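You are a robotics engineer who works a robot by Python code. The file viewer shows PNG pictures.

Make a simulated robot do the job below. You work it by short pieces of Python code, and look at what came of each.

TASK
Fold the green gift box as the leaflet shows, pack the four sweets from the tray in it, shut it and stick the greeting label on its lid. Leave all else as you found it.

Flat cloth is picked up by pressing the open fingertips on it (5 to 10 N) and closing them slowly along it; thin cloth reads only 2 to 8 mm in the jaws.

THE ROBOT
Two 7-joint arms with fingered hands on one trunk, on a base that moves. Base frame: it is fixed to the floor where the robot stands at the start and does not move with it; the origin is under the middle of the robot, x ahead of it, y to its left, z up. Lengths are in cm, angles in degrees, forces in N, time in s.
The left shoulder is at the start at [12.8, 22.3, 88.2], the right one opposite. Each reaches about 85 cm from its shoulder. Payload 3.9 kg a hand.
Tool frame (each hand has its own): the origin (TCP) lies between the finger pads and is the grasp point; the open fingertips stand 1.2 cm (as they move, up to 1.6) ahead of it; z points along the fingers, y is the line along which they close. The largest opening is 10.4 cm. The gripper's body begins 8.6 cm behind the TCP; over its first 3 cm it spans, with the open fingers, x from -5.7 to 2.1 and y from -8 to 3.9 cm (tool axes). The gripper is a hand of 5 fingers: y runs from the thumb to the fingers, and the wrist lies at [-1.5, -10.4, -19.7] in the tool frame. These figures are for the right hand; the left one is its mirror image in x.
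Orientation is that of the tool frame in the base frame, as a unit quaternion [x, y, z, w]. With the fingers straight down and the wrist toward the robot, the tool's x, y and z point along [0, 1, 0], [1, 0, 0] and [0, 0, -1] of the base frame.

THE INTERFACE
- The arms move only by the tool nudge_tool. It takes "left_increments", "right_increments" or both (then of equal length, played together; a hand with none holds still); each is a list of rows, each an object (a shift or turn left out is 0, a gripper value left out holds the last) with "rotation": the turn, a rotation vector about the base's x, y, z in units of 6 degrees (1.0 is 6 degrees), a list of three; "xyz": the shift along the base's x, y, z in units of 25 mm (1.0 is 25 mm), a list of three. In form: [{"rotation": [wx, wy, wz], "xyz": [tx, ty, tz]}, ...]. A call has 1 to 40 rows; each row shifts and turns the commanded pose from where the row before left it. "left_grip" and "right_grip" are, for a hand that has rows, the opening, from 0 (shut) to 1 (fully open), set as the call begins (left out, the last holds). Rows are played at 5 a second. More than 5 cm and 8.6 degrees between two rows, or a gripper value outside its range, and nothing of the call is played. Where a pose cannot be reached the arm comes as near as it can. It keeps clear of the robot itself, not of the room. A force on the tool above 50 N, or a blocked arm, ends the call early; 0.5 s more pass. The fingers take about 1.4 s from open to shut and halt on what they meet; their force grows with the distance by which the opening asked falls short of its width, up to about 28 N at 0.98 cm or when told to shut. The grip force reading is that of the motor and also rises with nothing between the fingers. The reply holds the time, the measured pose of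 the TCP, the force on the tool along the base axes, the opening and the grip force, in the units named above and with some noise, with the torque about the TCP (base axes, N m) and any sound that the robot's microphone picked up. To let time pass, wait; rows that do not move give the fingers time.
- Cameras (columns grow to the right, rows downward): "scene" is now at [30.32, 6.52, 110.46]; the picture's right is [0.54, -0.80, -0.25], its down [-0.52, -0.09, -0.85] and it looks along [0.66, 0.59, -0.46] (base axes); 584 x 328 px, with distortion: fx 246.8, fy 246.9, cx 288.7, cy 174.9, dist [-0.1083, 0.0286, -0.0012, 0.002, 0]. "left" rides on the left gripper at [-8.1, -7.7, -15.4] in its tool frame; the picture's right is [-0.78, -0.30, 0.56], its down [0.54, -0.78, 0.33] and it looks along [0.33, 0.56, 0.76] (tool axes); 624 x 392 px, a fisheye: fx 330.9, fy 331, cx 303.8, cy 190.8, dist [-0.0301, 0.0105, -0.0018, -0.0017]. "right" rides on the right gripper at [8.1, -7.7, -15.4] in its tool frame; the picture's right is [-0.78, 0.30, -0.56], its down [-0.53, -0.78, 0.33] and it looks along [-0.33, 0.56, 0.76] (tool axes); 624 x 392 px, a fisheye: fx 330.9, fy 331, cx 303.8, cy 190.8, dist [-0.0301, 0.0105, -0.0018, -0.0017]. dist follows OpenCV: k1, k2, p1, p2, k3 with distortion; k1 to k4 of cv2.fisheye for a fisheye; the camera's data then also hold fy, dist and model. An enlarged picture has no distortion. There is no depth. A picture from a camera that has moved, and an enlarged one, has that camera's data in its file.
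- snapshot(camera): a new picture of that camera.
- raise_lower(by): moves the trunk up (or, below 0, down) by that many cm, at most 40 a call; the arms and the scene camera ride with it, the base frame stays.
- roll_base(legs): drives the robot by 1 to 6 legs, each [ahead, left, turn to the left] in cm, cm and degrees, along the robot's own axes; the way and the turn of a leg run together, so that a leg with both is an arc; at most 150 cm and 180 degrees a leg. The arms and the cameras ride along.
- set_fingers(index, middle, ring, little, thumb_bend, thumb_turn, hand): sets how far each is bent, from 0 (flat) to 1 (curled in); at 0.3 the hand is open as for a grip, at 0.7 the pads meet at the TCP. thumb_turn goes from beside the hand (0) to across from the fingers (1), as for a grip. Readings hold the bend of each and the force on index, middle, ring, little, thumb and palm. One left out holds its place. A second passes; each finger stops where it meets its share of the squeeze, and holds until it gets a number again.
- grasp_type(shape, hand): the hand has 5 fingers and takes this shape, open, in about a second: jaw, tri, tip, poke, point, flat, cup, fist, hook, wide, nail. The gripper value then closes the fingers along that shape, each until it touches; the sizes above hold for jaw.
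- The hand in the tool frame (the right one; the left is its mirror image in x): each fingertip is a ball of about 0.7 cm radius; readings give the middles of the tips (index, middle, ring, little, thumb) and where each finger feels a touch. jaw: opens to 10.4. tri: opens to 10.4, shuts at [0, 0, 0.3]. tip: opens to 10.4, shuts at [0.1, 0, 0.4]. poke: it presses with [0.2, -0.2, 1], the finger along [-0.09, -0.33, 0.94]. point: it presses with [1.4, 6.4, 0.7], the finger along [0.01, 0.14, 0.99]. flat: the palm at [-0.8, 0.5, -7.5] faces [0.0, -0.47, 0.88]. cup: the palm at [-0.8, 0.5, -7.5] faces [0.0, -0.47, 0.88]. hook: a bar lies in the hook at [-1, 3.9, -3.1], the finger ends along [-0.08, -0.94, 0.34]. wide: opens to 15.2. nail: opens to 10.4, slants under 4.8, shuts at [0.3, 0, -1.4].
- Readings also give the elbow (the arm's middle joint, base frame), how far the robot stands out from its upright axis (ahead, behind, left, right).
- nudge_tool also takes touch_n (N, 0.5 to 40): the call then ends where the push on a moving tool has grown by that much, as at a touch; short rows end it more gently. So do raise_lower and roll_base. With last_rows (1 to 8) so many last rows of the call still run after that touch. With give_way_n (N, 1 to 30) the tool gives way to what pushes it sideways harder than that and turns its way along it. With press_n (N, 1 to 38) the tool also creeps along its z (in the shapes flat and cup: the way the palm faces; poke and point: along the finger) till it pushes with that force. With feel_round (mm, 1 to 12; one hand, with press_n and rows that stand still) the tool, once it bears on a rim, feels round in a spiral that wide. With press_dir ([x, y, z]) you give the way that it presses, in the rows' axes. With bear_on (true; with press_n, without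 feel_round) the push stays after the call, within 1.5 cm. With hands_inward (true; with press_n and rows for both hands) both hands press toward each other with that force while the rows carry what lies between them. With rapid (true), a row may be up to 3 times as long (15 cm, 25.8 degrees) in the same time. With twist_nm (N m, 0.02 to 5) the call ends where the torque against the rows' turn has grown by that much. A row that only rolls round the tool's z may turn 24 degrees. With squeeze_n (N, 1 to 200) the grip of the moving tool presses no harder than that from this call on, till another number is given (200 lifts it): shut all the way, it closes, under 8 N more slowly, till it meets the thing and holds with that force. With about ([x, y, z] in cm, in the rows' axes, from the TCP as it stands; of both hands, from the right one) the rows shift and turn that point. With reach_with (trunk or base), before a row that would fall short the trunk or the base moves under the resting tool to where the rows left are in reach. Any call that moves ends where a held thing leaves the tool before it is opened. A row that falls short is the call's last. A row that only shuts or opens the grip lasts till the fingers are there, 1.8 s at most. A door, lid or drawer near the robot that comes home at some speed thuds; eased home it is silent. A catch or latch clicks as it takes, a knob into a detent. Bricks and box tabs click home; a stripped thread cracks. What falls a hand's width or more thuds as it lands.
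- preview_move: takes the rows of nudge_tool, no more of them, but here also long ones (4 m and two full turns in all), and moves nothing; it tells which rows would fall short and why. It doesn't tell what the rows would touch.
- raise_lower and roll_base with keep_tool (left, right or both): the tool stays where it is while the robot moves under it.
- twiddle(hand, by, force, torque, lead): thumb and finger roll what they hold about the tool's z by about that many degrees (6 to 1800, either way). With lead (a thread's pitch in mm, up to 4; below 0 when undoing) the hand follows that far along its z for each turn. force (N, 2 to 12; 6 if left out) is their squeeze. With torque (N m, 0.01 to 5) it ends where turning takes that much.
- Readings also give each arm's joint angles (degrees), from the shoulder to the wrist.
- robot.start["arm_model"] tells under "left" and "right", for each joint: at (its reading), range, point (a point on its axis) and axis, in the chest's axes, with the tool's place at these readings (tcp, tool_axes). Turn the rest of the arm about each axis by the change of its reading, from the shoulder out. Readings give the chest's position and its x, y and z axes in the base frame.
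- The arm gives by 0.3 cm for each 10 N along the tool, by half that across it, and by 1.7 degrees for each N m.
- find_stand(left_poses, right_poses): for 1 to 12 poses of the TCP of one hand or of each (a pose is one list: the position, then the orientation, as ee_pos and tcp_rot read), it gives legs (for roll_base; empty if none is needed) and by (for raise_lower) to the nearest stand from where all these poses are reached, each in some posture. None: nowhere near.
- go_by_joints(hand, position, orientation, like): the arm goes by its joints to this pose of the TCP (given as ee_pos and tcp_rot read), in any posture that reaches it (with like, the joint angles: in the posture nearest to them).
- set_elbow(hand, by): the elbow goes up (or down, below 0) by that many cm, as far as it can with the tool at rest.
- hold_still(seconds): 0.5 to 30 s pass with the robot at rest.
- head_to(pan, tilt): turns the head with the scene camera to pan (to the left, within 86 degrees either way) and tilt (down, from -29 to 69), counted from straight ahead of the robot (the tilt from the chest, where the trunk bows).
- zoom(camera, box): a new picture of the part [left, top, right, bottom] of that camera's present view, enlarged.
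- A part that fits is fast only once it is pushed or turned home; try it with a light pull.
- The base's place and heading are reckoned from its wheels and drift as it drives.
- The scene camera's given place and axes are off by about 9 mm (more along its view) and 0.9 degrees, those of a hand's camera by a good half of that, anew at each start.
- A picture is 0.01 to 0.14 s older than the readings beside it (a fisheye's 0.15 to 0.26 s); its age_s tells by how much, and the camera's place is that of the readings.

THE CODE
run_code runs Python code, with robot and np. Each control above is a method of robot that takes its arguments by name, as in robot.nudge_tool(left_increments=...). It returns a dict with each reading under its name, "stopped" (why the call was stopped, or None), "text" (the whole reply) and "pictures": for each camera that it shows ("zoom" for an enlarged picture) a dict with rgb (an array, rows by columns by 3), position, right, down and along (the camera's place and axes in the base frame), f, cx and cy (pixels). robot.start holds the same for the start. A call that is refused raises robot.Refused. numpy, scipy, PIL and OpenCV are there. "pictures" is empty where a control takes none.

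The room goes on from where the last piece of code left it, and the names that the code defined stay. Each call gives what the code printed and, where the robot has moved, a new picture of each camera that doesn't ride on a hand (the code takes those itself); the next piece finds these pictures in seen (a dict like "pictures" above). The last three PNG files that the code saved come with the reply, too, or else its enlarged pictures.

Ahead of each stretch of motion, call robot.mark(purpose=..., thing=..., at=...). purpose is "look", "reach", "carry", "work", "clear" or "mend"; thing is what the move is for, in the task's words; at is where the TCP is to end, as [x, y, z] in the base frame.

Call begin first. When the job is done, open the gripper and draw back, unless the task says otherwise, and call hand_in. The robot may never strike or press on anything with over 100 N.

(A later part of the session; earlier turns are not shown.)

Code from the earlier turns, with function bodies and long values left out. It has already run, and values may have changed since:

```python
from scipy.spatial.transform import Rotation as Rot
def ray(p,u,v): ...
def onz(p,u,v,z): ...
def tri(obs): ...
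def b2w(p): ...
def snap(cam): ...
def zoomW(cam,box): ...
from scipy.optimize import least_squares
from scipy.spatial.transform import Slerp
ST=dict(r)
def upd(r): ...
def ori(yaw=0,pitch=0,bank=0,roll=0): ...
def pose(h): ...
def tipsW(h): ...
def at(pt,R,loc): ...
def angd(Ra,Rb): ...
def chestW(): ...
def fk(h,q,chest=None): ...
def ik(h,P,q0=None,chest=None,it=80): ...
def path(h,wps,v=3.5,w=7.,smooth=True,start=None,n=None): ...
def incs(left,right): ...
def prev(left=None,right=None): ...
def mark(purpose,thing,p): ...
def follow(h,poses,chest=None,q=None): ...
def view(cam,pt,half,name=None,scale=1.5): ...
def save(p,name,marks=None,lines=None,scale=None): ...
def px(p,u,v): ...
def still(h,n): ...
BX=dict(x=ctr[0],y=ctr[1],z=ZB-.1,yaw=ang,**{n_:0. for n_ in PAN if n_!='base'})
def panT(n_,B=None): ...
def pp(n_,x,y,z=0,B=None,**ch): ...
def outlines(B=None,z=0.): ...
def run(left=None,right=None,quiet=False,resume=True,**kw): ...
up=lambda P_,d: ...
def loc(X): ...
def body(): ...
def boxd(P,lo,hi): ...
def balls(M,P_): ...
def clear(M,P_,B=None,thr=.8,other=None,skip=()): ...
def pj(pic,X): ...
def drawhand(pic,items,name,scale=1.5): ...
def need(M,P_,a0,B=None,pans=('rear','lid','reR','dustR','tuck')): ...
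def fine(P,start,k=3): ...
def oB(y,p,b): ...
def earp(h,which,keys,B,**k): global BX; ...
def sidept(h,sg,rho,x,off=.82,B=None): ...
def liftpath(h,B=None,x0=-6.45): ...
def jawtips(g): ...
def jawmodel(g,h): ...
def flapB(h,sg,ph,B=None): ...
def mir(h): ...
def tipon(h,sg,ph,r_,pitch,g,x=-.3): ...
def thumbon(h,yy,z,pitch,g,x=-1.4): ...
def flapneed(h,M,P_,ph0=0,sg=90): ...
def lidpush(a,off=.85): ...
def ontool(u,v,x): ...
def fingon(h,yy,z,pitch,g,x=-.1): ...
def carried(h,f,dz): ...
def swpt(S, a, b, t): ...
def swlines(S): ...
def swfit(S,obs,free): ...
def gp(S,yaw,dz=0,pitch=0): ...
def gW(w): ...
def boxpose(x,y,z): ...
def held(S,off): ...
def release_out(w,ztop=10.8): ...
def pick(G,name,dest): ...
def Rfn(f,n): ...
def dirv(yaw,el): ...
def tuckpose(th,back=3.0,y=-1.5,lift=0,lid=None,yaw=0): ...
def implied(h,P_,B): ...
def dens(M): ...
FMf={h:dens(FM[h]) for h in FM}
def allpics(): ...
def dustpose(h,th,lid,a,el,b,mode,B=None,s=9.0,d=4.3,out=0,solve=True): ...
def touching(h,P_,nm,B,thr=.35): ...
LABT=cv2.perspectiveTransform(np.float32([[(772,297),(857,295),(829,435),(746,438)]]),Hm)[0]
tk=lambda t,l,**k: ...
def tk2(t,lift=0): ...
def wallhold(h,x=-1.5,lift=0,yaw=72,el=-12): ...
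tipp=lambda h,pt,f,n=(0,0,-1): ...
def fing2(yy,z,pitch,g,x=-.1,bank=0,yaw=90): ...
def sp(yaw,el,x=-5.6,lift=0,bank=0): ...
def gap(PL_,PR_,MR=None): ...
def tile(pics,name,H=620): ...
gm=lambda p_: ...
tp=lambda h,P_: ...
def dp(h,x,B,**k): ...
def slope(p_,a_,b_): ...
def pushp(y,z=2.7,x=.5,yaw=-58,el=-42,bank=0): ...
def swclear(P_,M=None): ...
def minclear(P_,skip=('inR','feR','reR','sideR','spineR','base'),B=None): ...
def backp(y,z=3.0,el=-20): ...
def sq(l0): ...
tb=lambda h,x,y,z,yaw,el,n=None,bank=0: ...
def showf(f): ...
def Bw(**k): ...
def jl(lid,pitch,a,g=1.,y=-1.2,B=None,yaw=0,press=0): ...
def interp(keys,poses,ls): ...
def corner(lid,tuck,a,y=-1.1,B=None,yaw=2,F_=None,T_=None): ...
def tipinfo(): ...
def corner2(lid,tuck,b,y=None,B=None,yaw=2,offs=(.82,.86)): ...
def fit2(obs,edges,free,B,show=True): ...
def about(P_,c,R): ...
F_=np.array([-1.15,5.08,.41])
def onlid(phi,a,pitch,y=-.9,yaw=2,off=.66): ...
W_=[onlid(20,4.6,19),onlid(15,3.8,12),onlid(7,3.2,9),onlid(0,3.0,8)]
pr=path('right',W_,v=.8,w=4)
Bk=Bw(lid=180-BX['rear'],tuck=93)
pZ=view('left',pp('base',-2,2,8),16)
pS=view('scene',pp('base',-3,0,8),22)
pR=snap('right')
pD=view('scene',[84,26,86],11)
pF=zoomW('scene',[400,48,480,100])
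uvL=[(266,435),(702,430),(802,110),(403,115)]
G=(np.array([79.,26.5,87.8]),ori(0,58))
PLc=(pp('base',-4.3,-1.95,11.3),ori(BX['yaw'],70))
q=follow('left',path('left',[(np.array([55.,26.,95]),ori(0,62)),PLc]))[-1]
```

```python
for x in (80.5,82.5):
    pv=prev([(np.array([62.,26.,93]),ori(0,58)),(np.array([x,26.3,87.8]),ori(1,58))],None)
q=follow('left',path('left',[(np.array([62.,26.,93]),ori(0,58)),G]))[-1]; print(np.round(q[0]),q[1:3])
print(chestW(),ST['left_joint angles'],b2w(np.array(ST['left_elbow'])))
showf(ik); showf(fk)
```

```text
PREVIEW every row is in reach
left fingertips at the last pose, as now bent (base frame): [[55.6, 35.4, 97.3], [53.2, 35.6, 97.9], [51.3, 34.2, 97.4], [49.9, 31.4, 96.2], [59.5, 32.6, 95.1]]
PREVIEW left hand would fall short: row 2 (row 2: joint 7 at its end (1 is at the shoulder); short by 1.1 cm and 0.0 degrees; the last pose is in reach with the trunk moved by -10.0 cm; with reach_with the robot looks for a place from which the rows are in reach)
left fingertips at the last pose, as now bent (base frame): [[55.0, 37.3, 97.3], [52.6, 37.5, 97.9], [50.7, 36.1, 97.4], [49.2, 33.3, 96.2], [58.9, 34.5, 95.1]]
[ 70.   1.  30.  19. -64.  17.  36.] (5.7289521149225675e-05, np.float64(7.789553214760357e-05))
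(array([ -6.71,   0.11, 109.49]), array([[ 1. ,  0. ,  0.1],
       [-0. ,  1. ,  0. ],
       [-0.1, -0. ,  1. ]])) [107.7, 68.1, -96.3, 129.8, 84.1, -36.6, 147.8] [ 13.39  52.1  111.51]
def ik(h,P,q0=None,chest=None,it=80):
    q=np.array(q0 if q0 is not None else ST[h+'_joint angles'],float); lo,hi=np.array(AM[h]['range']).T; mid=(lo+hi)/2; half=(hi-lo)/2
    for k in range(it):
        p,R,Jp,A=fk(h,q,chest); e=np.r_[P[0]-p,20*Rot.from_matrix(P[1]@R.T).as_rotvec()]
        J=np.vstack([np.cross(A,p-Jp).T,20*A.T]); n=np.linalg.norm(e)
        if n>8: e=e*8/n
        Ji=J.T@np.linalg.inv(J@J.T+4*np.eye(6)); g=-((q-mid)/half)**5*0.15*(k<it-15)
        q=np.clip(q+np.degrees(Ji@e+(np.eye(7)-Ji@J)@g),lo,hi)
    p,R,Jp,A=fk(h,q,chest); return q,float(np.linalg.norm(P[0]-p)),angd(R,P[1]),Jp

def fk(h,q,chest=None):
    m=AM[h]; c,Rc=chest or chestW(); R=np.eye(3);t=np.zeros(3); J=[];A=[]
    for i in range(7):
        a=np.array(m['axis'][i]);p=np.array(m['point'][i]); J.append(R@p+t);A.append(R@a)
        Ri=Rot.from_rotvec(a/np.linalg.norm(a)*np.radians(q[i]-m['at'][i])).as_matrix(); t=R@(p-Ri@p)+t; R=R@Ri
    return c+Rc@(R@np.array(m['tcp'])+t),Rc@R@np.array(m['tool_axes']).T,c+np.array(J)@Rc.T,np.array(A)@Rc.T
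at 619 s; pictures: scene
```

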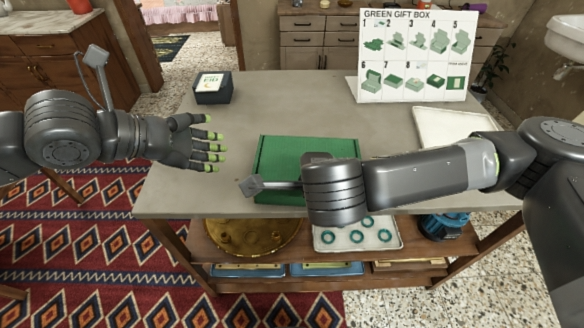

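```python
Rb=panT('base')[0]
RWt=tb('right',3,-15.5,14.5,68,-25)
r1=up(pose('right'),[0,0,3.5])
pr=path('right',[r1,(.5*(r1[0]+RWt[0])+[0,0,2],Slerp([0,1],Rot.from_matrix([r1[1],RWt[1]]))(.45).as_matrix()),RWt],v=2.8,w=6.5)
Mj=jawmodel(.5,'right')
print(len(pr),[(i,clear(Mj,P_,BX,thr=1.5)) for i,P_ in enumerate(pr) if clear(Mj,P_,BX,thr=1.5)],clear(FMf['right'],RWt,BX,thr=4))
PRE=(np.array([69.5,26.3,88.8]),ori(1,58))
l0_=pose('left'); Sl=Slerp([0,1],Rot.from_matrix([l0_[1],PRE[1]]))
LV=(np.array([52.,23.,98.5]),Sl(.8).as_matrix())
LV2=(np.array([58.,25.5,94.]),PRE[1])
pl=path('left',[LV,LV2],v=3,w=7)
print(len(pl),angd(l0_[1],PRE[1]),[(i,clear(FMf['left'],P_,BX,thr=2.5)) for i,P_ in enumerate(pl) if clear(FMf['left'],P_,BX,thr=2.5)])
pv=prev(pl,pr)
pv=prev(pl+[PRE,G,(G[0]+[-5,0,3],G[1]),(G[0]+[-16,-3,9],ori(0,70)),(np.array([48,5,98.]),ori(-3,72)),PLc],None)
```

```text
14 [(0, ['lid/middletip 1.4-'])] []
22 127.43254147302373 []
PREVIEW every row is in reach
left fingertips at the last pose, as now bent (base frame): [[63.2, 14.2, 103.5], [60.8, 14.4, 104.1], [59.0, 13.0, 103.6], [57.5, 10.2, 102.4], [67.1, 11.4, 101.3]]
right fingertips at the last pose, as now bent (base frame): [[114.3, 13.1, 91.1], [115.0, 14.8, 91.2], [114.7, 16.4, 91.4], [115.0, 17.9, 93.4], [119.4, 12.3, 90.1]]
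PREVIEW every row is in reach
left fingertips at the last pose, as now bent (base frame): [[99.2, 6.1, 101.4], [96.9, 6.4, 102.2], [94.9, 5.3, 101.6], [93.1, 2.9, 99.9], [102.7, 3.5, 98.5]]
at 619 s; pictures: scene
```

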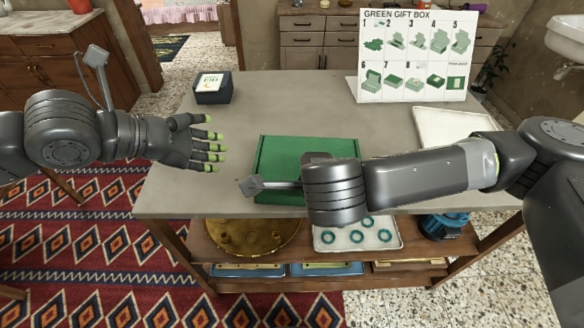

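```python
JL=jawmodel(1.,'left')
pl=path('left',[LV,(np.array([61.,26,92.]),PRE[1]),PRE],v=3,w=7)
print(len(pl),clear(JL,pose('left'),BX,thr=3,other=(Mj,pose('right'))),[(i,clear(JL,P_,BX,thr=2.)) for i,P_ in enumerate(pl) if clear(JL,P_,BX,thr=2.)])
mark('reach','greeting label',PRE[0])
upd(robot.grasp_type(shape='tri',hand='left'))
r=run(pl,pr,left_grip=.38)
upd(robot.grasp_type(shape='flat',hand='right'))
print(ST['left_fingertips'],ST['left_joint angles'],chestW())
pS=view('scene',pp('base',0,0,8),20); save(pS,'a.png',scale=2); pS['scale']=2
pL=snap('left'); save(pL,'b.png',scale=2); pL['scale']=2
pD=view('scene',[78,26,87],14); save(pD,'c.png',scale=2); pD['scale']=2
```

```text
25 [] []
t 626.8 stopped: None
  >> left joints allow a turn about the tool's z of: [80.0, -270.0]
  >> right joints allow a turn about the tool's z of: [190.0, -140.0]
  >> stops so far: 1, the hardest at 54 N
  left p [69.38 26.14 88.63] z [ 0.85  0.01 -0.53] y [0.53 0.01 0.85] F [ 0.1  -0.66 -1.  ] w 3.97 ff [0.0, 0.0, 0.0, 0.0, 0.0, 0.1]
  right p [ 42.43 -28.82  90.21] z [ 0.1   0.21 -0.97] y [0.43 0.87 0.24] F [ 0.34  0.41 -0.3 ] w 3.86 ff [0.0, 0.0, 0.0, 0.0, 0.0, 0.0]
[[-0.93, 2.68, 0.4], [0.96, 2.71, 0.4], [2.54, -0.67, -5.57], [3.71, -0.81, -6.1], [-0.01, -2.66, 0.26]] [88.2, 37.6, -114.1, 71.6, -36.1, -48.2, 137.6] (array([ -6.59,  -0.03, 109.53]), array([[ 0.99,  0.  ,  0.1 ],
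       [-0.  ,  1.  , -0.  ],
       [-0.1 ,  0.  ,  0.99]]))
at 628 s; pictures: scene, a.png, b.png, c.png
```

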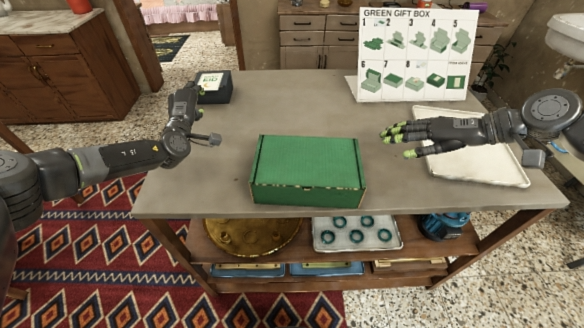

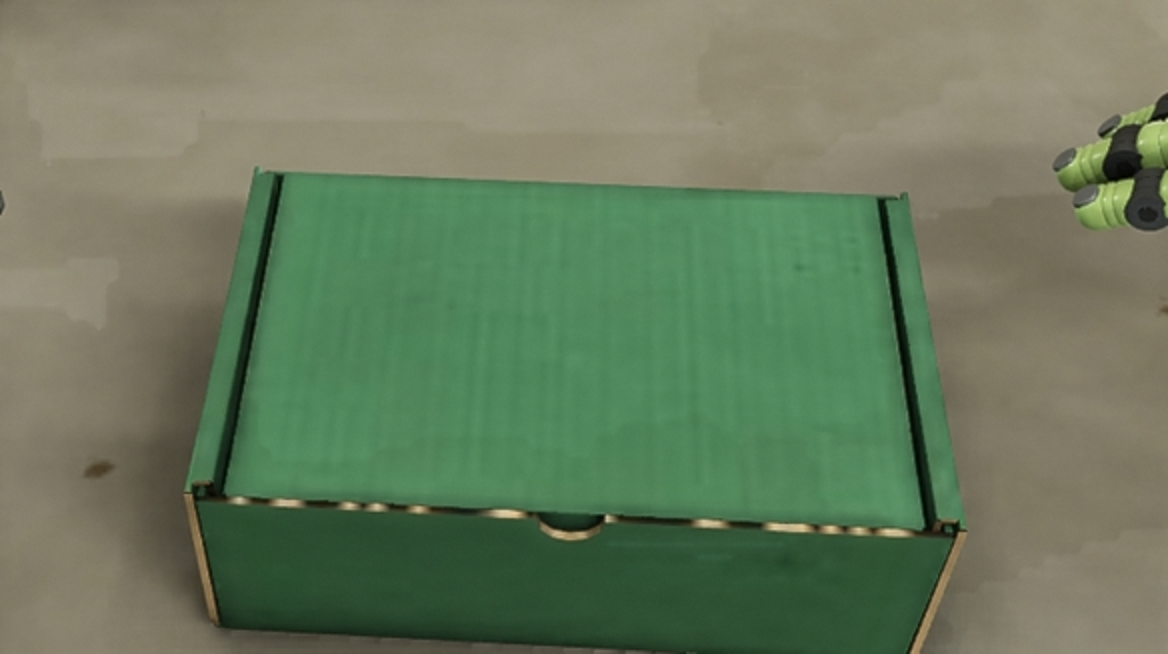

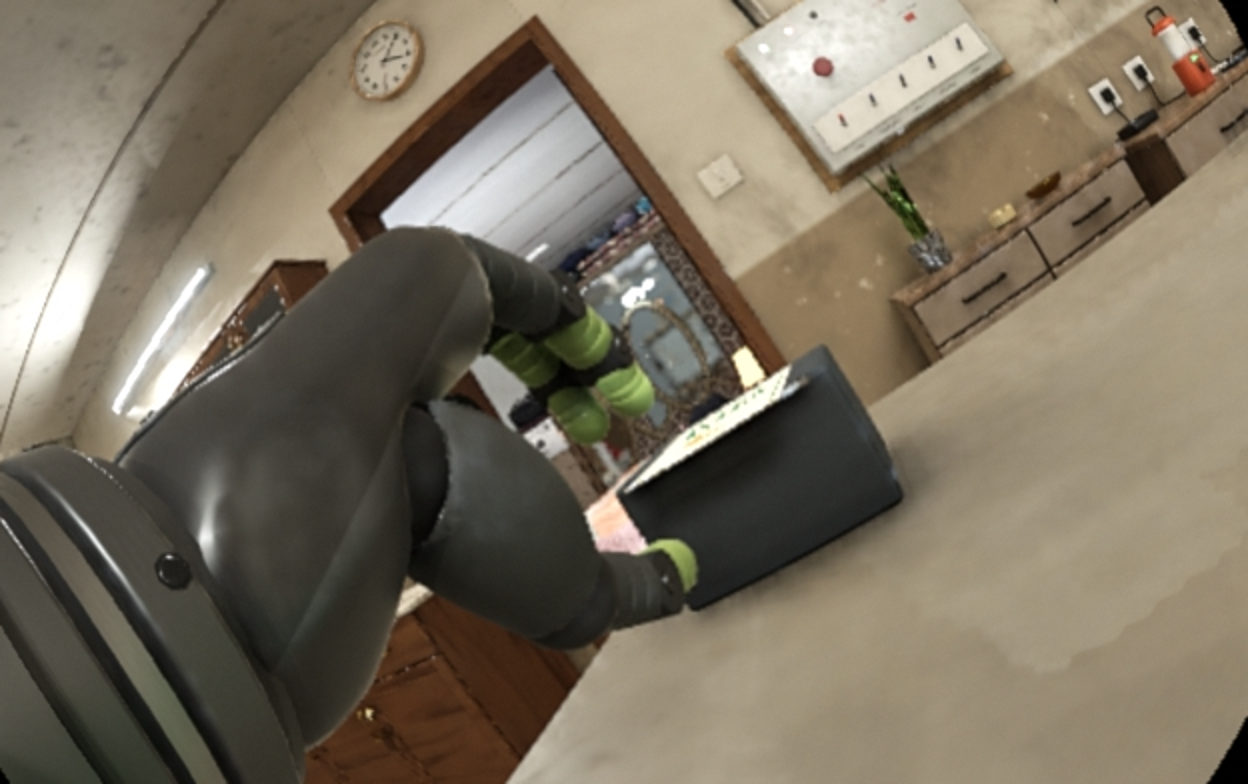

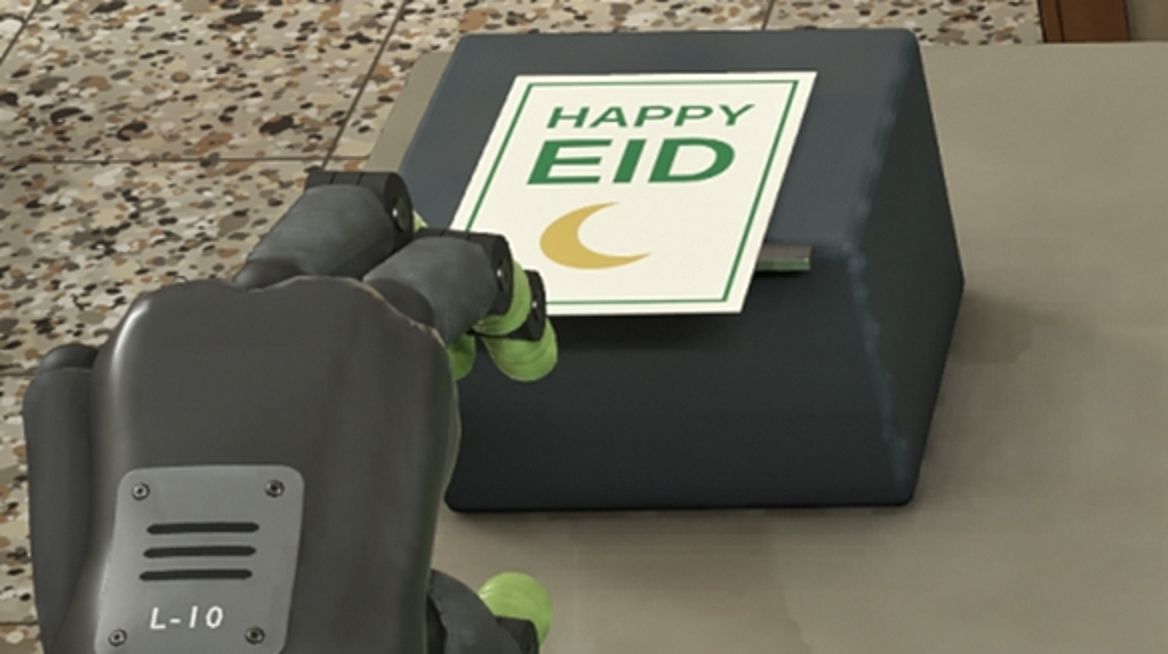

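```python
pZ=view('left',[80,26,87],7.5); save(gm(pZ),'a.png',scale=1.5); pZ['scale']=1.5; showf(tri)
```

```text
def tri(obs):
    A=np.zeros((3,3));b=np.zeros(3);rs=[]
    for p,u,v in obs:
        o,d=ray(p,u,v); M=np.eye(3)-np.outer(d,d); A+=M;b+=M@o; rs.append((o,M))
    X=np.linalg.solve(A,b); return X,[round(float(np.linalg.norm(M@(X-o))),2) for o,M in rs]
at 628 s; pictures: a.png
```

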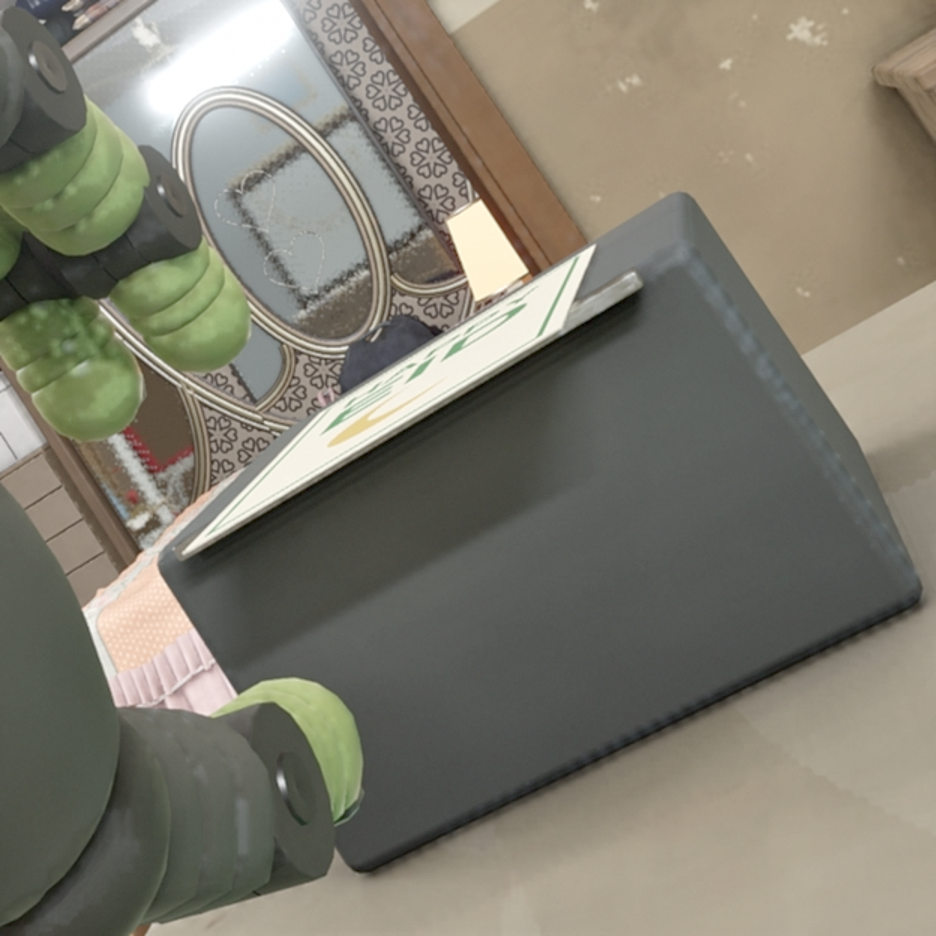

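```python
for nm,o in {'near right':[px(pD,741,313),px(pZ,562,333)],'far right':[px(pD,818,71),px(pZ,596,244)],'bar right':[px(pD,809,259),px(pZ,641,281)],'foot right':[px(pD,910,503),px(pZ,920,598)],'foot left':[px(pD,450,510),px(pZ,362,871)]}.items(): print(nm,tri(o))
print('near left on z',onz(*px(pZ,183,555),87.5), )
# near-left corner: on the near edge line
o,d=ray(*px(pZ,183,555)); print(o+d*((78.1-o[0])/d[0]))
# check of the hand camera against the fingertips
save(gm(pZ),'a.png',scale=1.5,marks=tipsW('left'))
print(np.round(tipsW('left'),1))
```

```text
near right (array([77.92, 22.61, 87.69]), [0.08, 0.08])
far right (array([89.43, 22.71, 87.75]), [0.07, 0.07])
bar right (array([80.68, 21.49, 87.47]), [0.03, 0.03])
foot right (array([81.52, 20.64, 80.3 ]), [0.08, 0.08])
foot left (array([81.24, 32.21, 80.41]), [0.04, 0.04])
near left on z [80.52 31.4  87.5 ]
[78.1  30.3  87.76]
[[71.1 25.4 90.7]
 [71.1 27.3 90.7]
 [64.2 28.8 91. ]
 [63.7 29.9 91.2]
 [68.1 26.3 86.3]]
at 628 s; pictures: a.png
```

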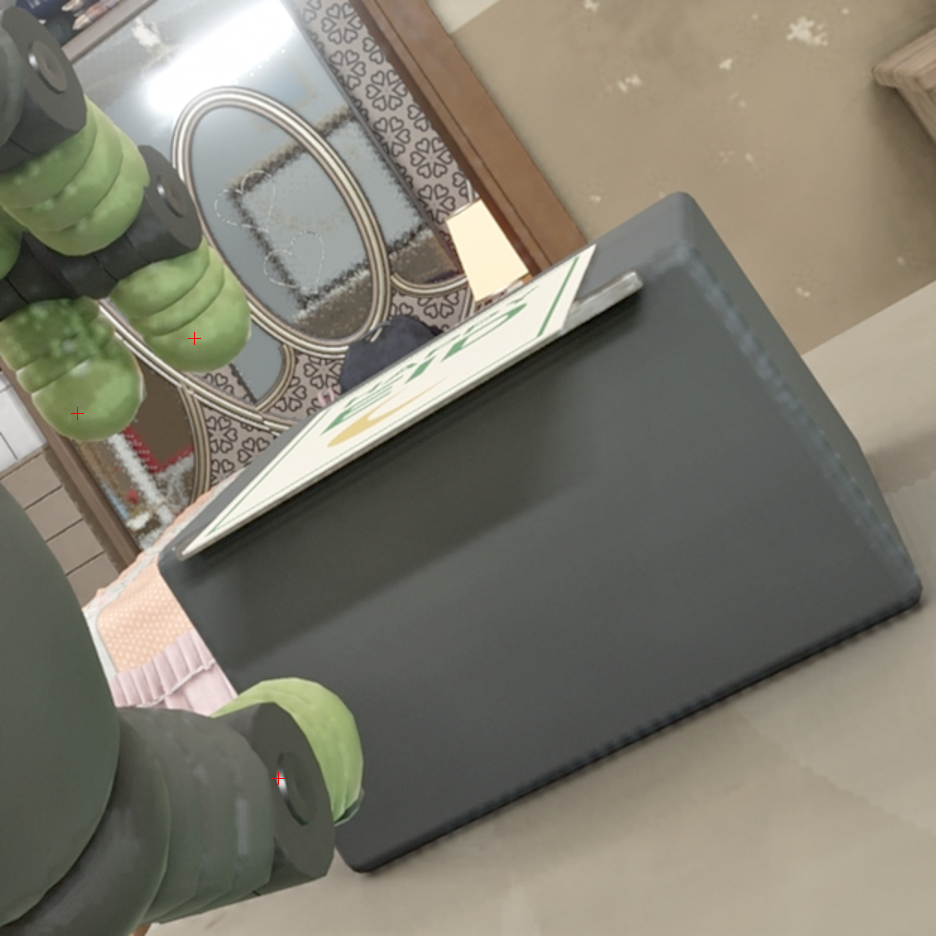

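```python
G=(np.array([79.35,26.42,87.78]),ori(.5,58))
pl=path('left',[(np.array([75.,26.4,87.95]),G[1]),G],v=1.7)
mark('reach','greeting label',G[0])
r=run(pl,None,touch_n=5)
print(np.round(tipsW('left'),2),ST['left_joint angles'])
pZ=view('left',[80,26,87],7.5); save(gm(pZ),'a.png',scale=1.5); pZ['scale']=1.5
pD=view('scene',[80,26,87],12); save(pD,'c.png',scale=2); pD['scale']=2
```

```text
t 633.0 stopped: None
  >> left joints allow a turn about the tool's z of: [10.0, -70.0]
  >> stops so far: 1, the hardest at 54 N
  left p [79.27 26.48 87.95] z [ 0.84  0.02 -0.54] y [0.54 0.01 0.84] F [-0.73  0.02  0.3 ] w 3.97 ff [0.0, 0.0, 0.0, 0.0, 0.1, 0.0]
[[81.08 25.57 89.98]
 [81.05 27.46 90.02]
 [74.17 28.89 90.42]
 [73.62 30.04 90.59]
 [78.05 26.45 85.57]] [81.0, 12.6, -113.4, 17.5, -57.1, -26.4, 169.0]
at 633 s; pictures: scene, a.png, c.png
```

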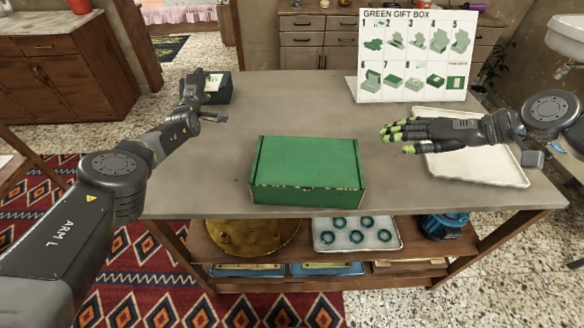

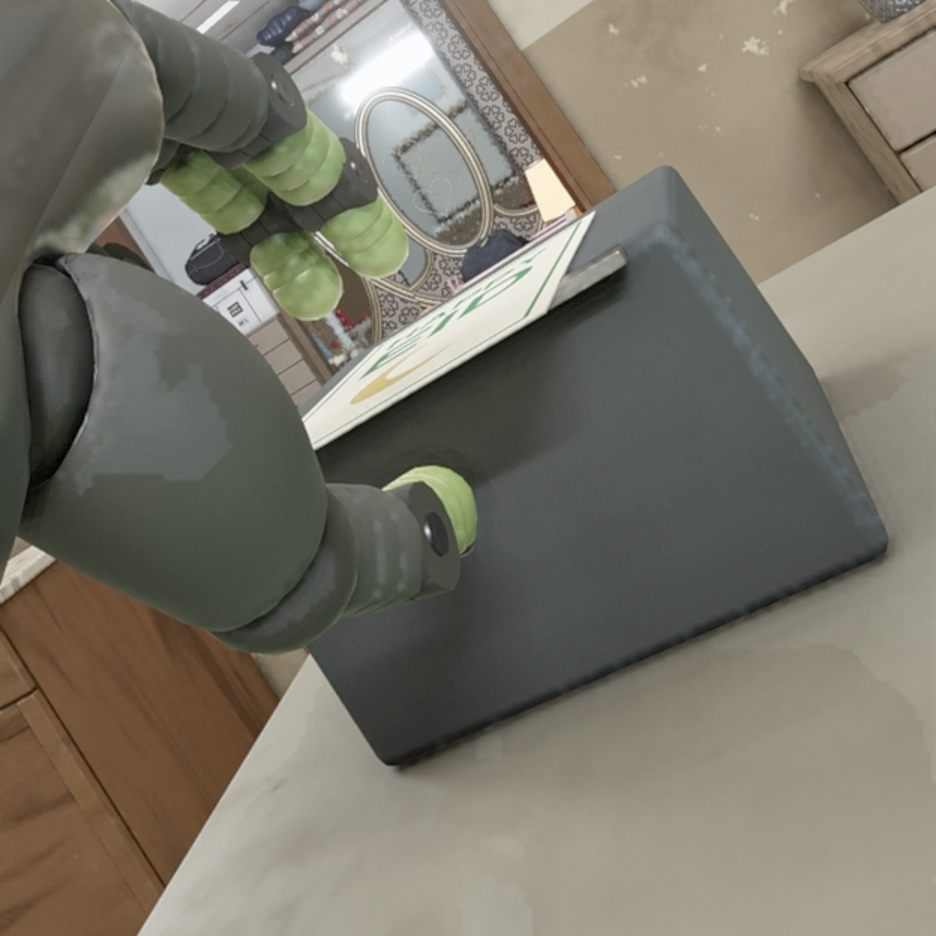

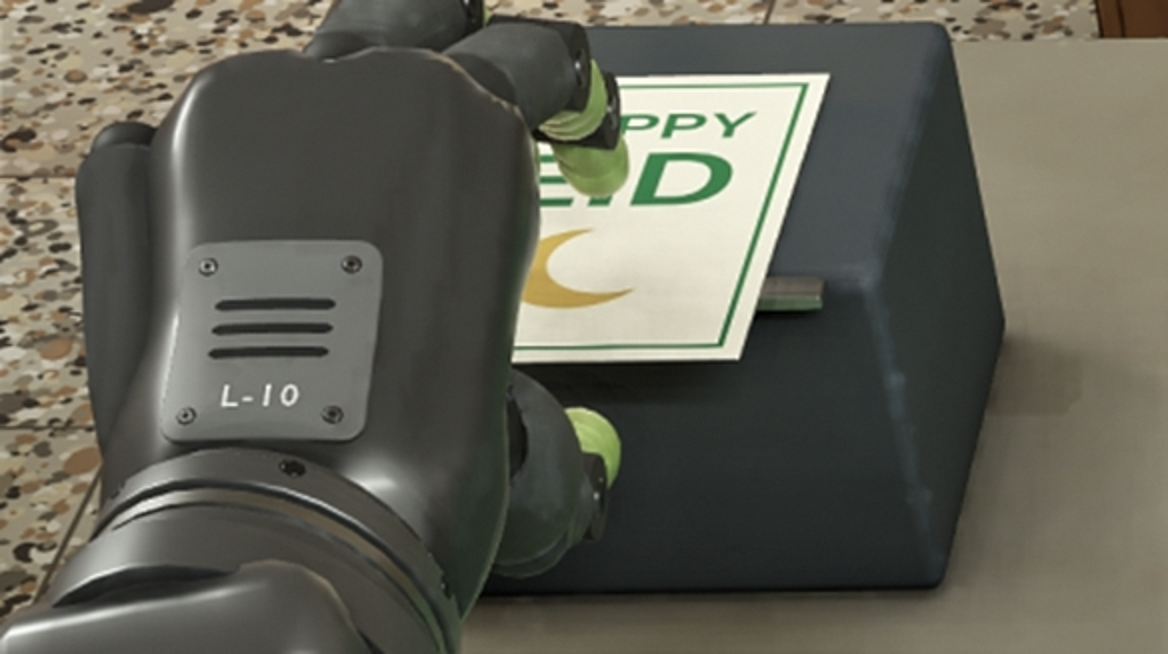

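```python
r=run([up(pose('left'),[.08,0,-.12])]*6,None,left_grip=0.,squeeze_n=7)
print(ST['left_fingertips'],np.round(tipsW('left'),2))
pZ=view('left',[80,26,87],7.5); save(gm(pZ),'a.png',scale=1.5); pZ['scale']=1.5
pD=view('scene',[80,26,87],12); save(pD,'c.png',scale=2); pD['scale']=2
```

```text
t 634.6 stopped: None
  >> left_mean force: [-0.06, -0.15, 0.03]
  >> left_touch: [[-0.94, 0.22, 0.78], -, -, -, [-0.07, -0.88, -1.0]]
  >> left hand out of reach, approached as far as the arm can: row 6 (row 6: the arm is stretched; short by 0.5 cm and 0.0 degrees)
  >> right_mean force: [-0.29, -0.14, 0.01]
  >> left joints allow a turn about the tool's z of: [10.0, -60.0]
  >> stops so far: 1, the hardest at 54 N
  left p [79.31 26.4  87.89] z [ 0.84  0.03 -0.54] y [0.54 0.01 0.84] F [-0.56 -0.77  0.8 ] w 0.16 ff [1.9, 0.1, 0.1, 0.0, 1.5, 0.0]
[[-0.78, 0.7, 0.42], [0.85, 0.9, 0.36], [2.54, -0.67, -5.57], [3.71, -0.81, -6.1], [0.08, -1.05, 0.38]] [[80.06 25.64 88.25]
 [80.07 27.27 88.46]
 [74.19 28.79 90.35]
 [73.64 29.94 90.52]
 [79.06 26.48 86.8 ]]
at 635 s; pictures: scene, a.png, c.png
```

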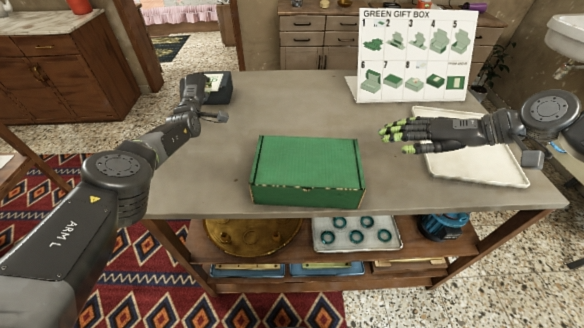

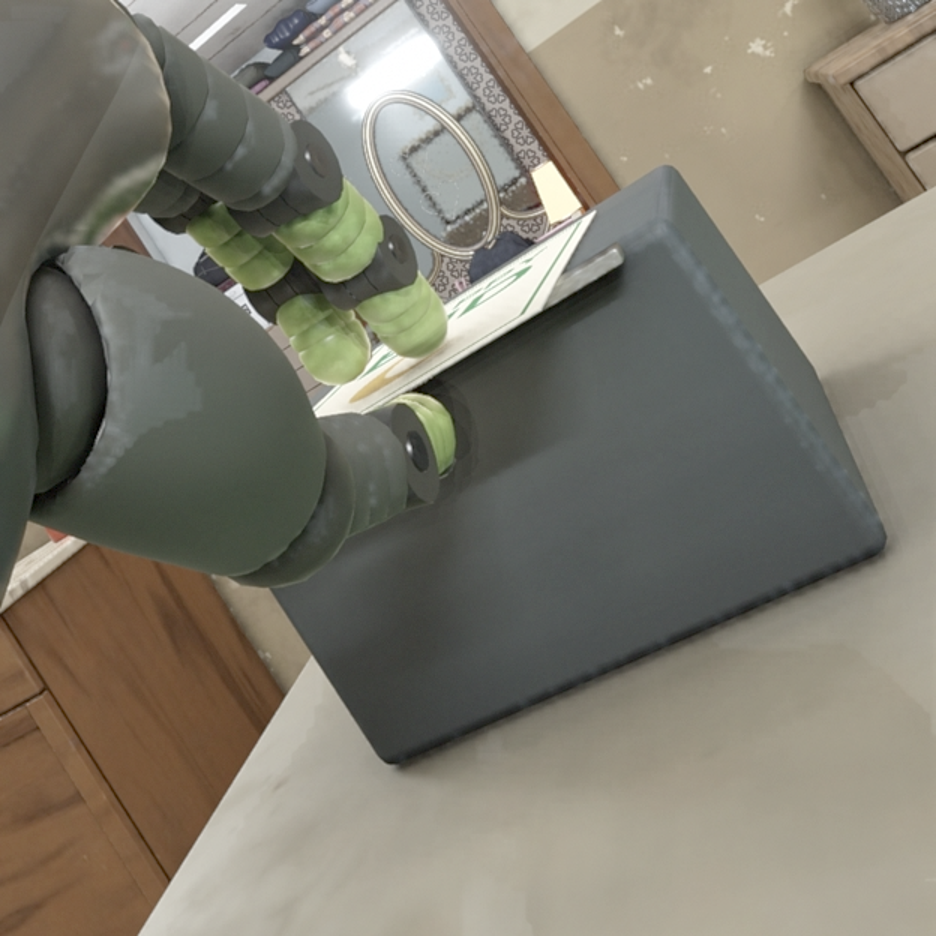

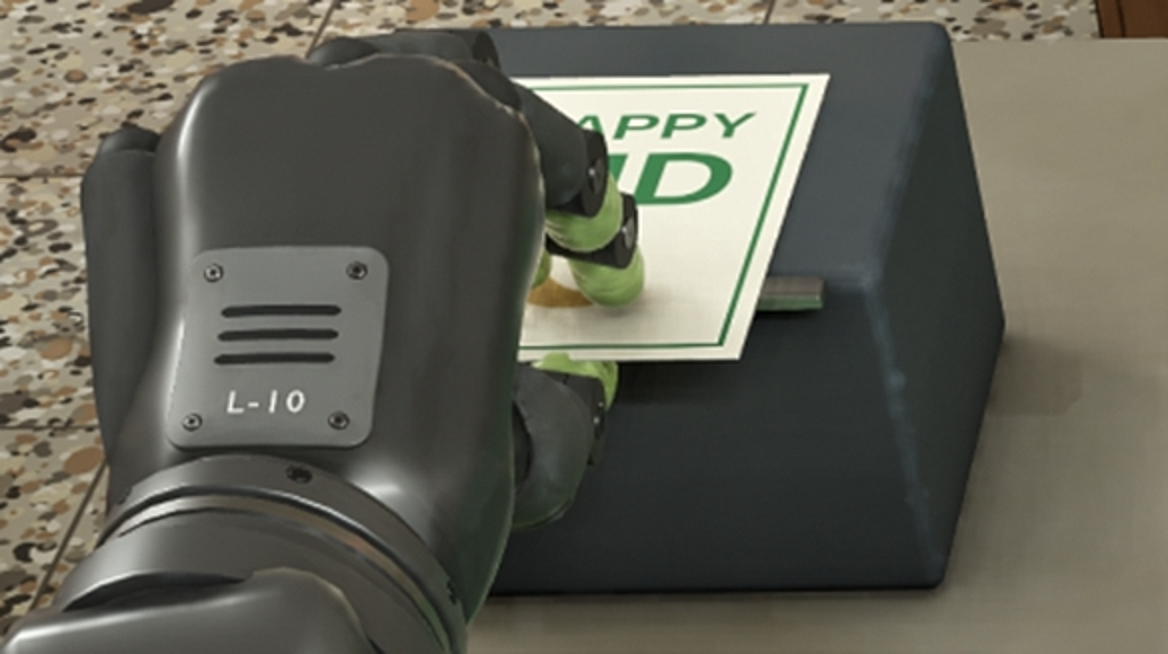

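```python
r=run(still('left',4),None,left_grip=0.,squeeze_n=12)
print(ST['left_fingertips'],np.round(tipsW('left'),2),ST['left_finger_force'])
pZ=view('left',[80,26,87],5); save(gm(pZ),'a.png',scale=1.5); pZ['scale']=1.5
```

```text
t 635.9 stopped: None
  >> left_mean force: [-0.18, 0.14, 1.74]
  >> left_touch: [[-0.95, 0.2, 0.69], [0.62, 0.4, 0.97], -, -, [-0.12, -0.79, -0.97]]
  >> left hand out of reach, approached as far as the arm can: row 4 (row 4: the arm is stretched; short by 0.5 cm and 0.0 degrees)
  >> right_mean force: [0.08, -0.27, 0.16]
  >> left joints allow a turn about the tool's z of: [10.0, -70.0]
  >> stops so far: 1, the hardest at 54 N
  left p [79.3  26.52 88.18] z [ 0.85  0.03 -0.53] y [0.53 0.01 0.85] F [0.85 0.67 3.5 ] w 0.0 ff [9.5, 5.8, 0.1, 0.0, 12.8, 0.0]
[[-0.94, 0.55, 0.51], [0.89, 0.79, 0.32], [2.45, -0.7, -6.32], [3.59, -0.84, -6.86], [-0.01, -0.75, 0.35]] [[80.05 25.59 88.37]
 [79.97 27.42 88.69]
 [73.51 28.8  90.95]
 [72.95 29.93 91.12]
 [79.2  26.51 87.36]] 12.3
at 636 s; pictures: scene, a.png
```

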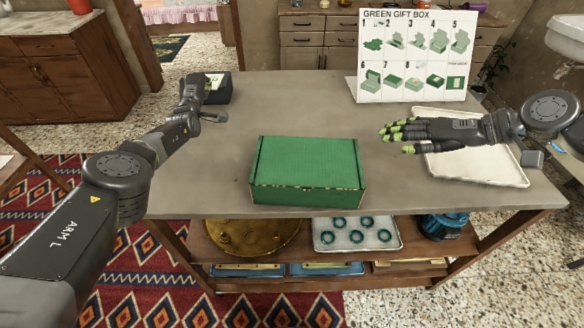

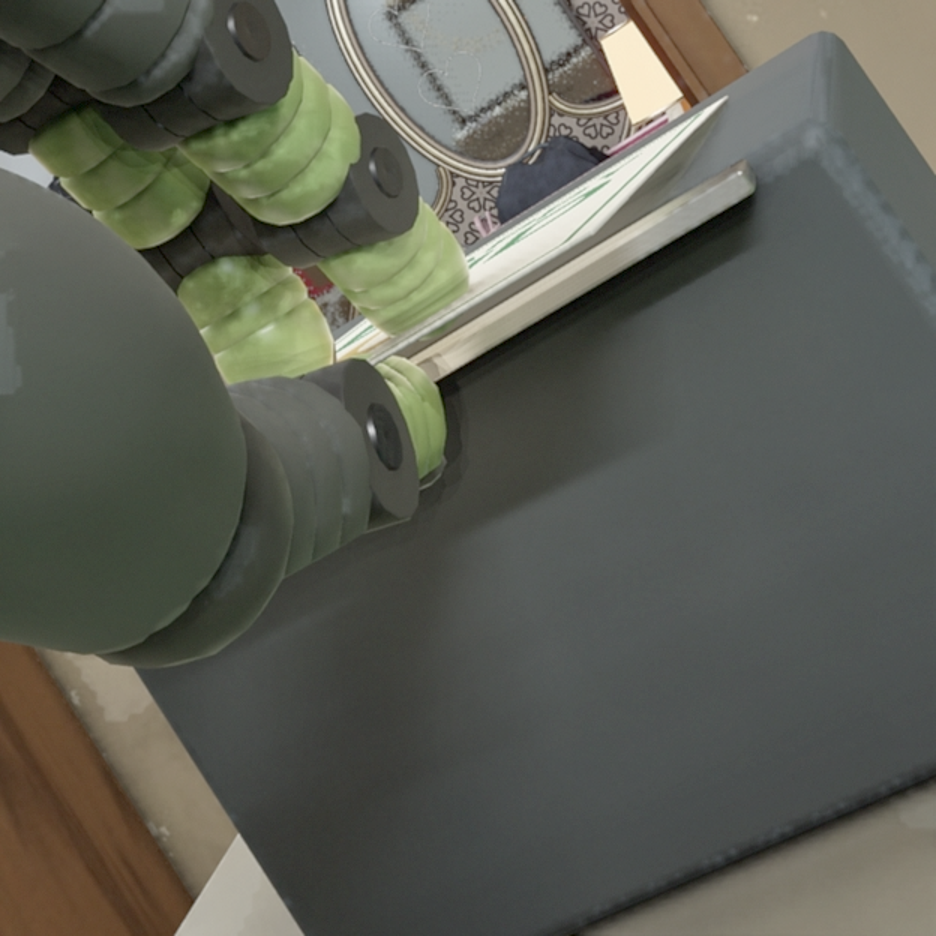

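```python
P0=pose('left')
W_=[(P0[0]+[-1.0,0,1.6],ori(1,60)),(P0[0]+[-3.5,0,4.2],ori(1,66)),(P0[0]+[-7,-.5,6.5],ori(1,72))]
pl=path('left',W_,v=1.1,w=3); print(len(pl))
pv=robot.preview_move(**incs(pl,None)[0]); print(pv['text'][:200])
assert 'every row' in pv['text']
mark('carry','greeting label',W_[-1][0])
r=run(pl,None,touch_n=6,resume=False)
print(ST['left_fingertips'],ST['left_joint angles'])
pZ=view('left',pose('left')[0]+[3,0,-1],9); save(gm(pZ),'a.png',scale=1.5); pZ['scale']=1.5
pD=view('scene',[79,26,90],16); save(pD,'c.png',scale=2); pD['scale']=2
```

```text
11
every row is in reach
left fingertips at the last pose, as now bent (base frame): [[58.8, 25.7, 94.7], [57.1, 25.0, 94.9], [57.6, 18.1, 95.6], [56.7, 17.3, 95.6], [58.1, 24.8, 93.4]]
t 641.1 stopped: None
  >> left_touch: [[-0.79, -0.27, 0.32], [0.91, -0.06, 0.2], -, -, [-0.04, -0.21, 0.35]]
  >> left joints allow a turn about the tool's z of: [110.0, -290.0]
  >> stops so far: 1, the hardest at 54 N
  left p [72.52 26.03 94.31] z [ 0.95  0.   -0.31] y [ 0.31 -0.    0.95] F [-0.19  0.06  1.1 ] w 0.0 ff [5.4, 3.9, 0.0, 0.0, 9.4, 0.1]
[[-0.81, 0.22, 0.36], [0.76, 0.55, 0.3], [2.54, -0.46, -6.6], [3.74, -0.55, -6.96], [0.1, -0.62, 0.21]] [86.8, 32.4, -112.1, 60.3, -49.6, -53.4, 148.7]
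at 641 s; pictures: scene, a.png, c.png
```

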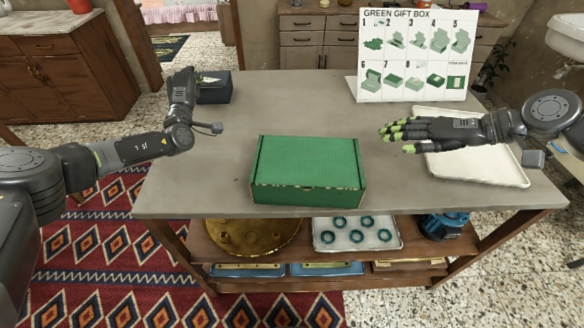

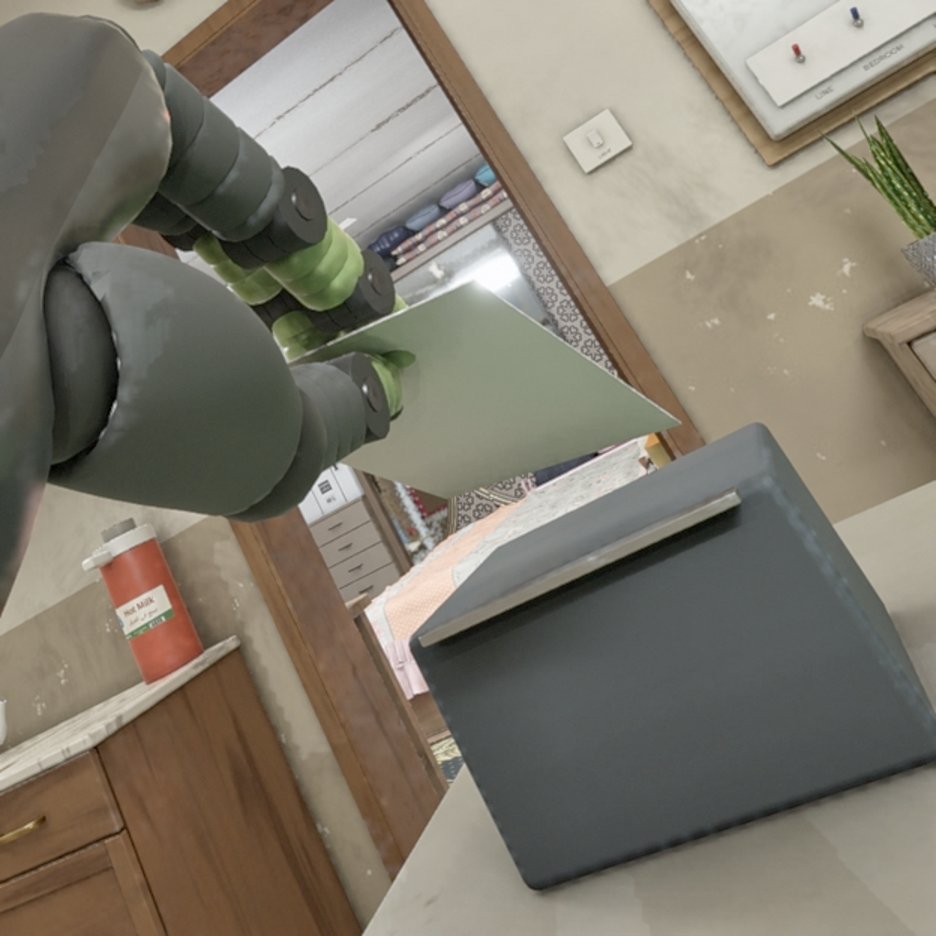

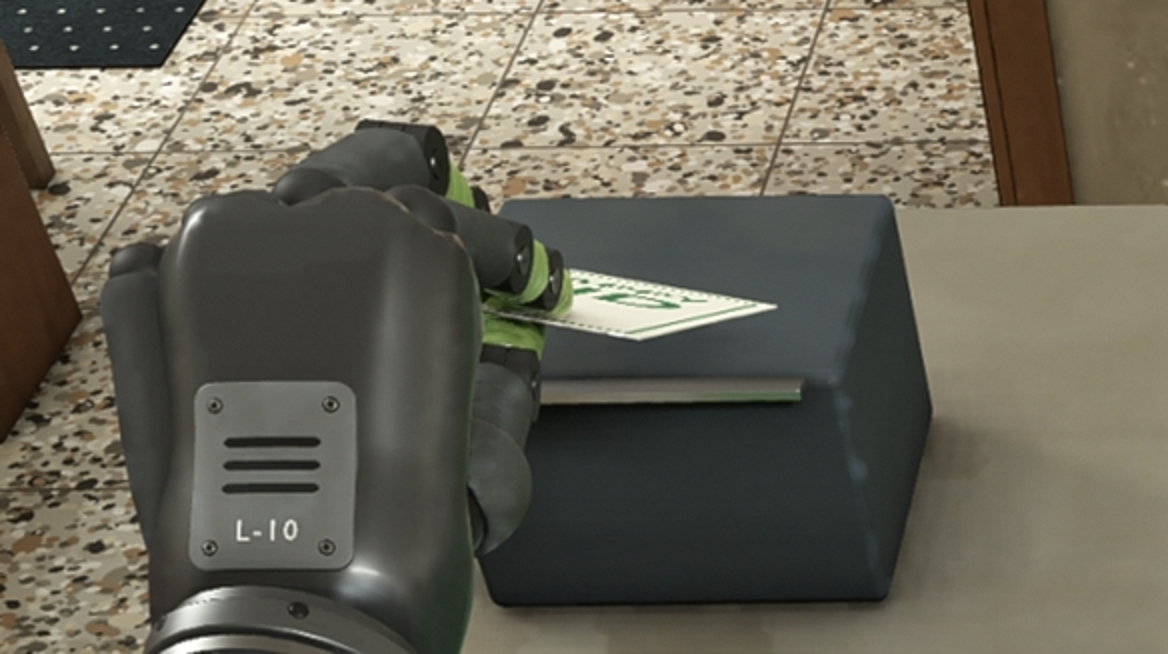

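```python
LC={'nr':(0,-3.8),'nl':(0,3.8),'fr':(11.5,-3.8),'fl':(11.5,3.8)}
def labfit(obs,edges=(),x0=None,prior=.0):
    P_=pose('left')
    def T(x): return P_[0]+P_[1]@x[:3], P_[1]@Rot.from_rotvec(x[3:]).as_matrix()@np.array([[0,1,0],[0,0,1],[1,0,0.]])
    x0=np.array([0,0,-1.2,.15,0,.1]) if x0 is None else x0
    def f(x):
        t,R=T(x); out=[]
        for (pic,u,v),c in obs:
            X=t+R@[*LC[c],0]; o,d=ray(pic,u,v); out+=list((X-o)-d*((X-o)@d))
        for (pic,u,v),a,b in edges:
            A=t+R@[*LC[a],0]; Bb=t+R@[*LC[b],0]; o,d=ray(pic,u,v); n=np.cross(d,Bb-A); n/=np.linalg.norm(n); out+=[(A-o)@n,0,0]
        return np.r_[out,prior*(x-x0)]
    s=least_squares(f,x0); t,R=T(s.x); print('res',np.round(np.linalg.norm(s.fun[:-6].reshape(-1,3),axis=1),2),'x',np.round(s.x[:3],2),np.round(np.degrees(s.x[3:]),1))
    return s.x,(P_[1].T@(t-P_[0]),P_[1].T@R)
xL,LH=labfit([(px(pZ,476,281),'nr'),(px(pZ,681,424),'fr'),(px(pZ,447,499),'fl'),(px(pD,638,339),'nr'),(px(pD,778,306),'fr')],[(px(pZ,310,355),'nr','nl'),(px(pZ,355,467),'nl','fl'),(px(pD,490,310),'nr','nl'),(px(pD,575,270),'fr','fl')])
def labW(P_): return P_[0]+P_[1]@LH[0],P_[1]@LH[1]
def labC(P_): t,R=labW(P_); return np.array([t+R@[*LC[c],0] for c in('nr','fr','fl','nl','nr')])
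print(np.round(labC(pose('left')),1)); print(np.round(LH[1],2))
print('tips in label frame',np.round((np.array(ST['left_fingertips'])[[0,1,4]]-LH[0])@LH[1],2))
save(gm(pZ),'a.png',scale=1.5,lines=[labC(pose('left'))])
```

```text
res [0.03 0.08 0.03 0.03 0.09 0.02 0.02 0.04 0.02] x [-0.03  0.16 -1.37] [ 6.  -2.7  9.9]
[[70.9 22.3 94.3]
 [81.4 21.8 89.6]
 [82.1 29.3 90.7]
 [71.7 29.7 95.4]
 [70.9 22.3 94.3]]
[[-0.04  0.98 -0.17]
 [-0.11  0.17  0.98]
 [ 0.99  0.06  0.1 ]]
tips in label frame [[ 1.74 -0.66  0.37]
 [ 1.59  0.94  0.41]
 [ 1.65  0.09 -0.63]]
at 641 s; pictures: a.png
```

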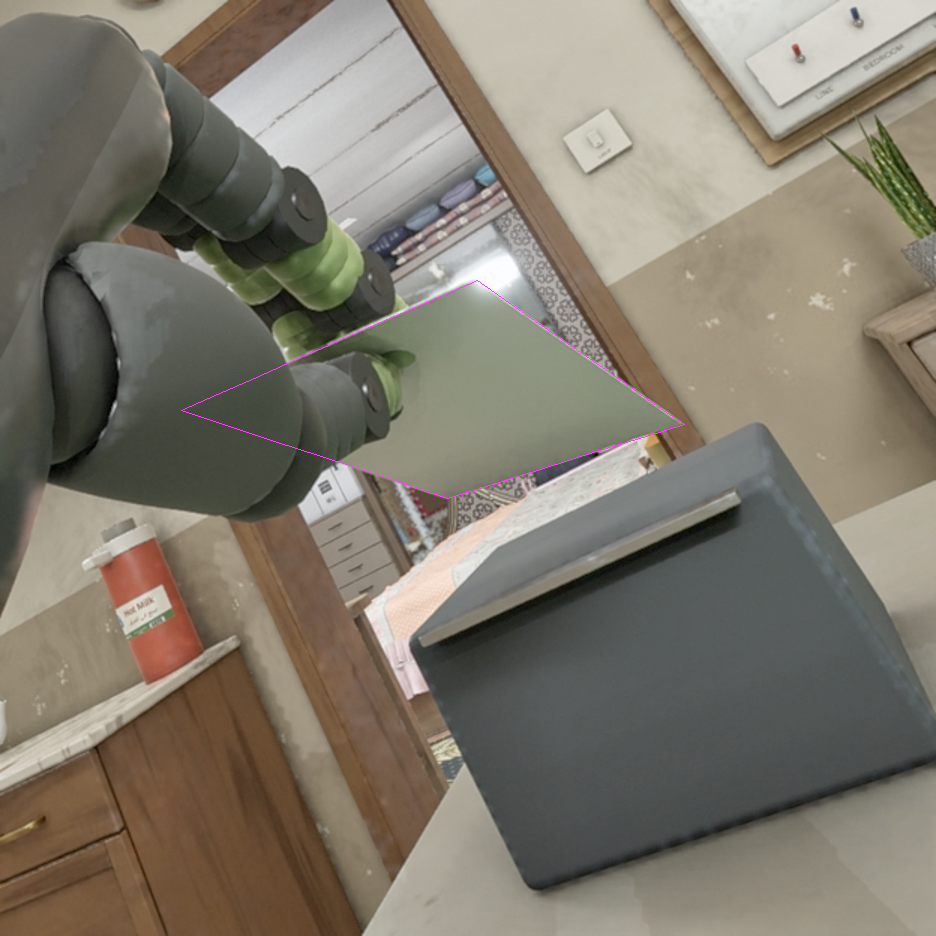

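```python
pS=view('scene',pp('base',0,0,5),20); save(gm(pS),'a.png',scale=2); pS['scale']=2
pR=snap('right'); save(gm(pR),'c.png',scale=2); pR['scale']=2
```

```text
at 641 s; pictures: a.png, c.png
```

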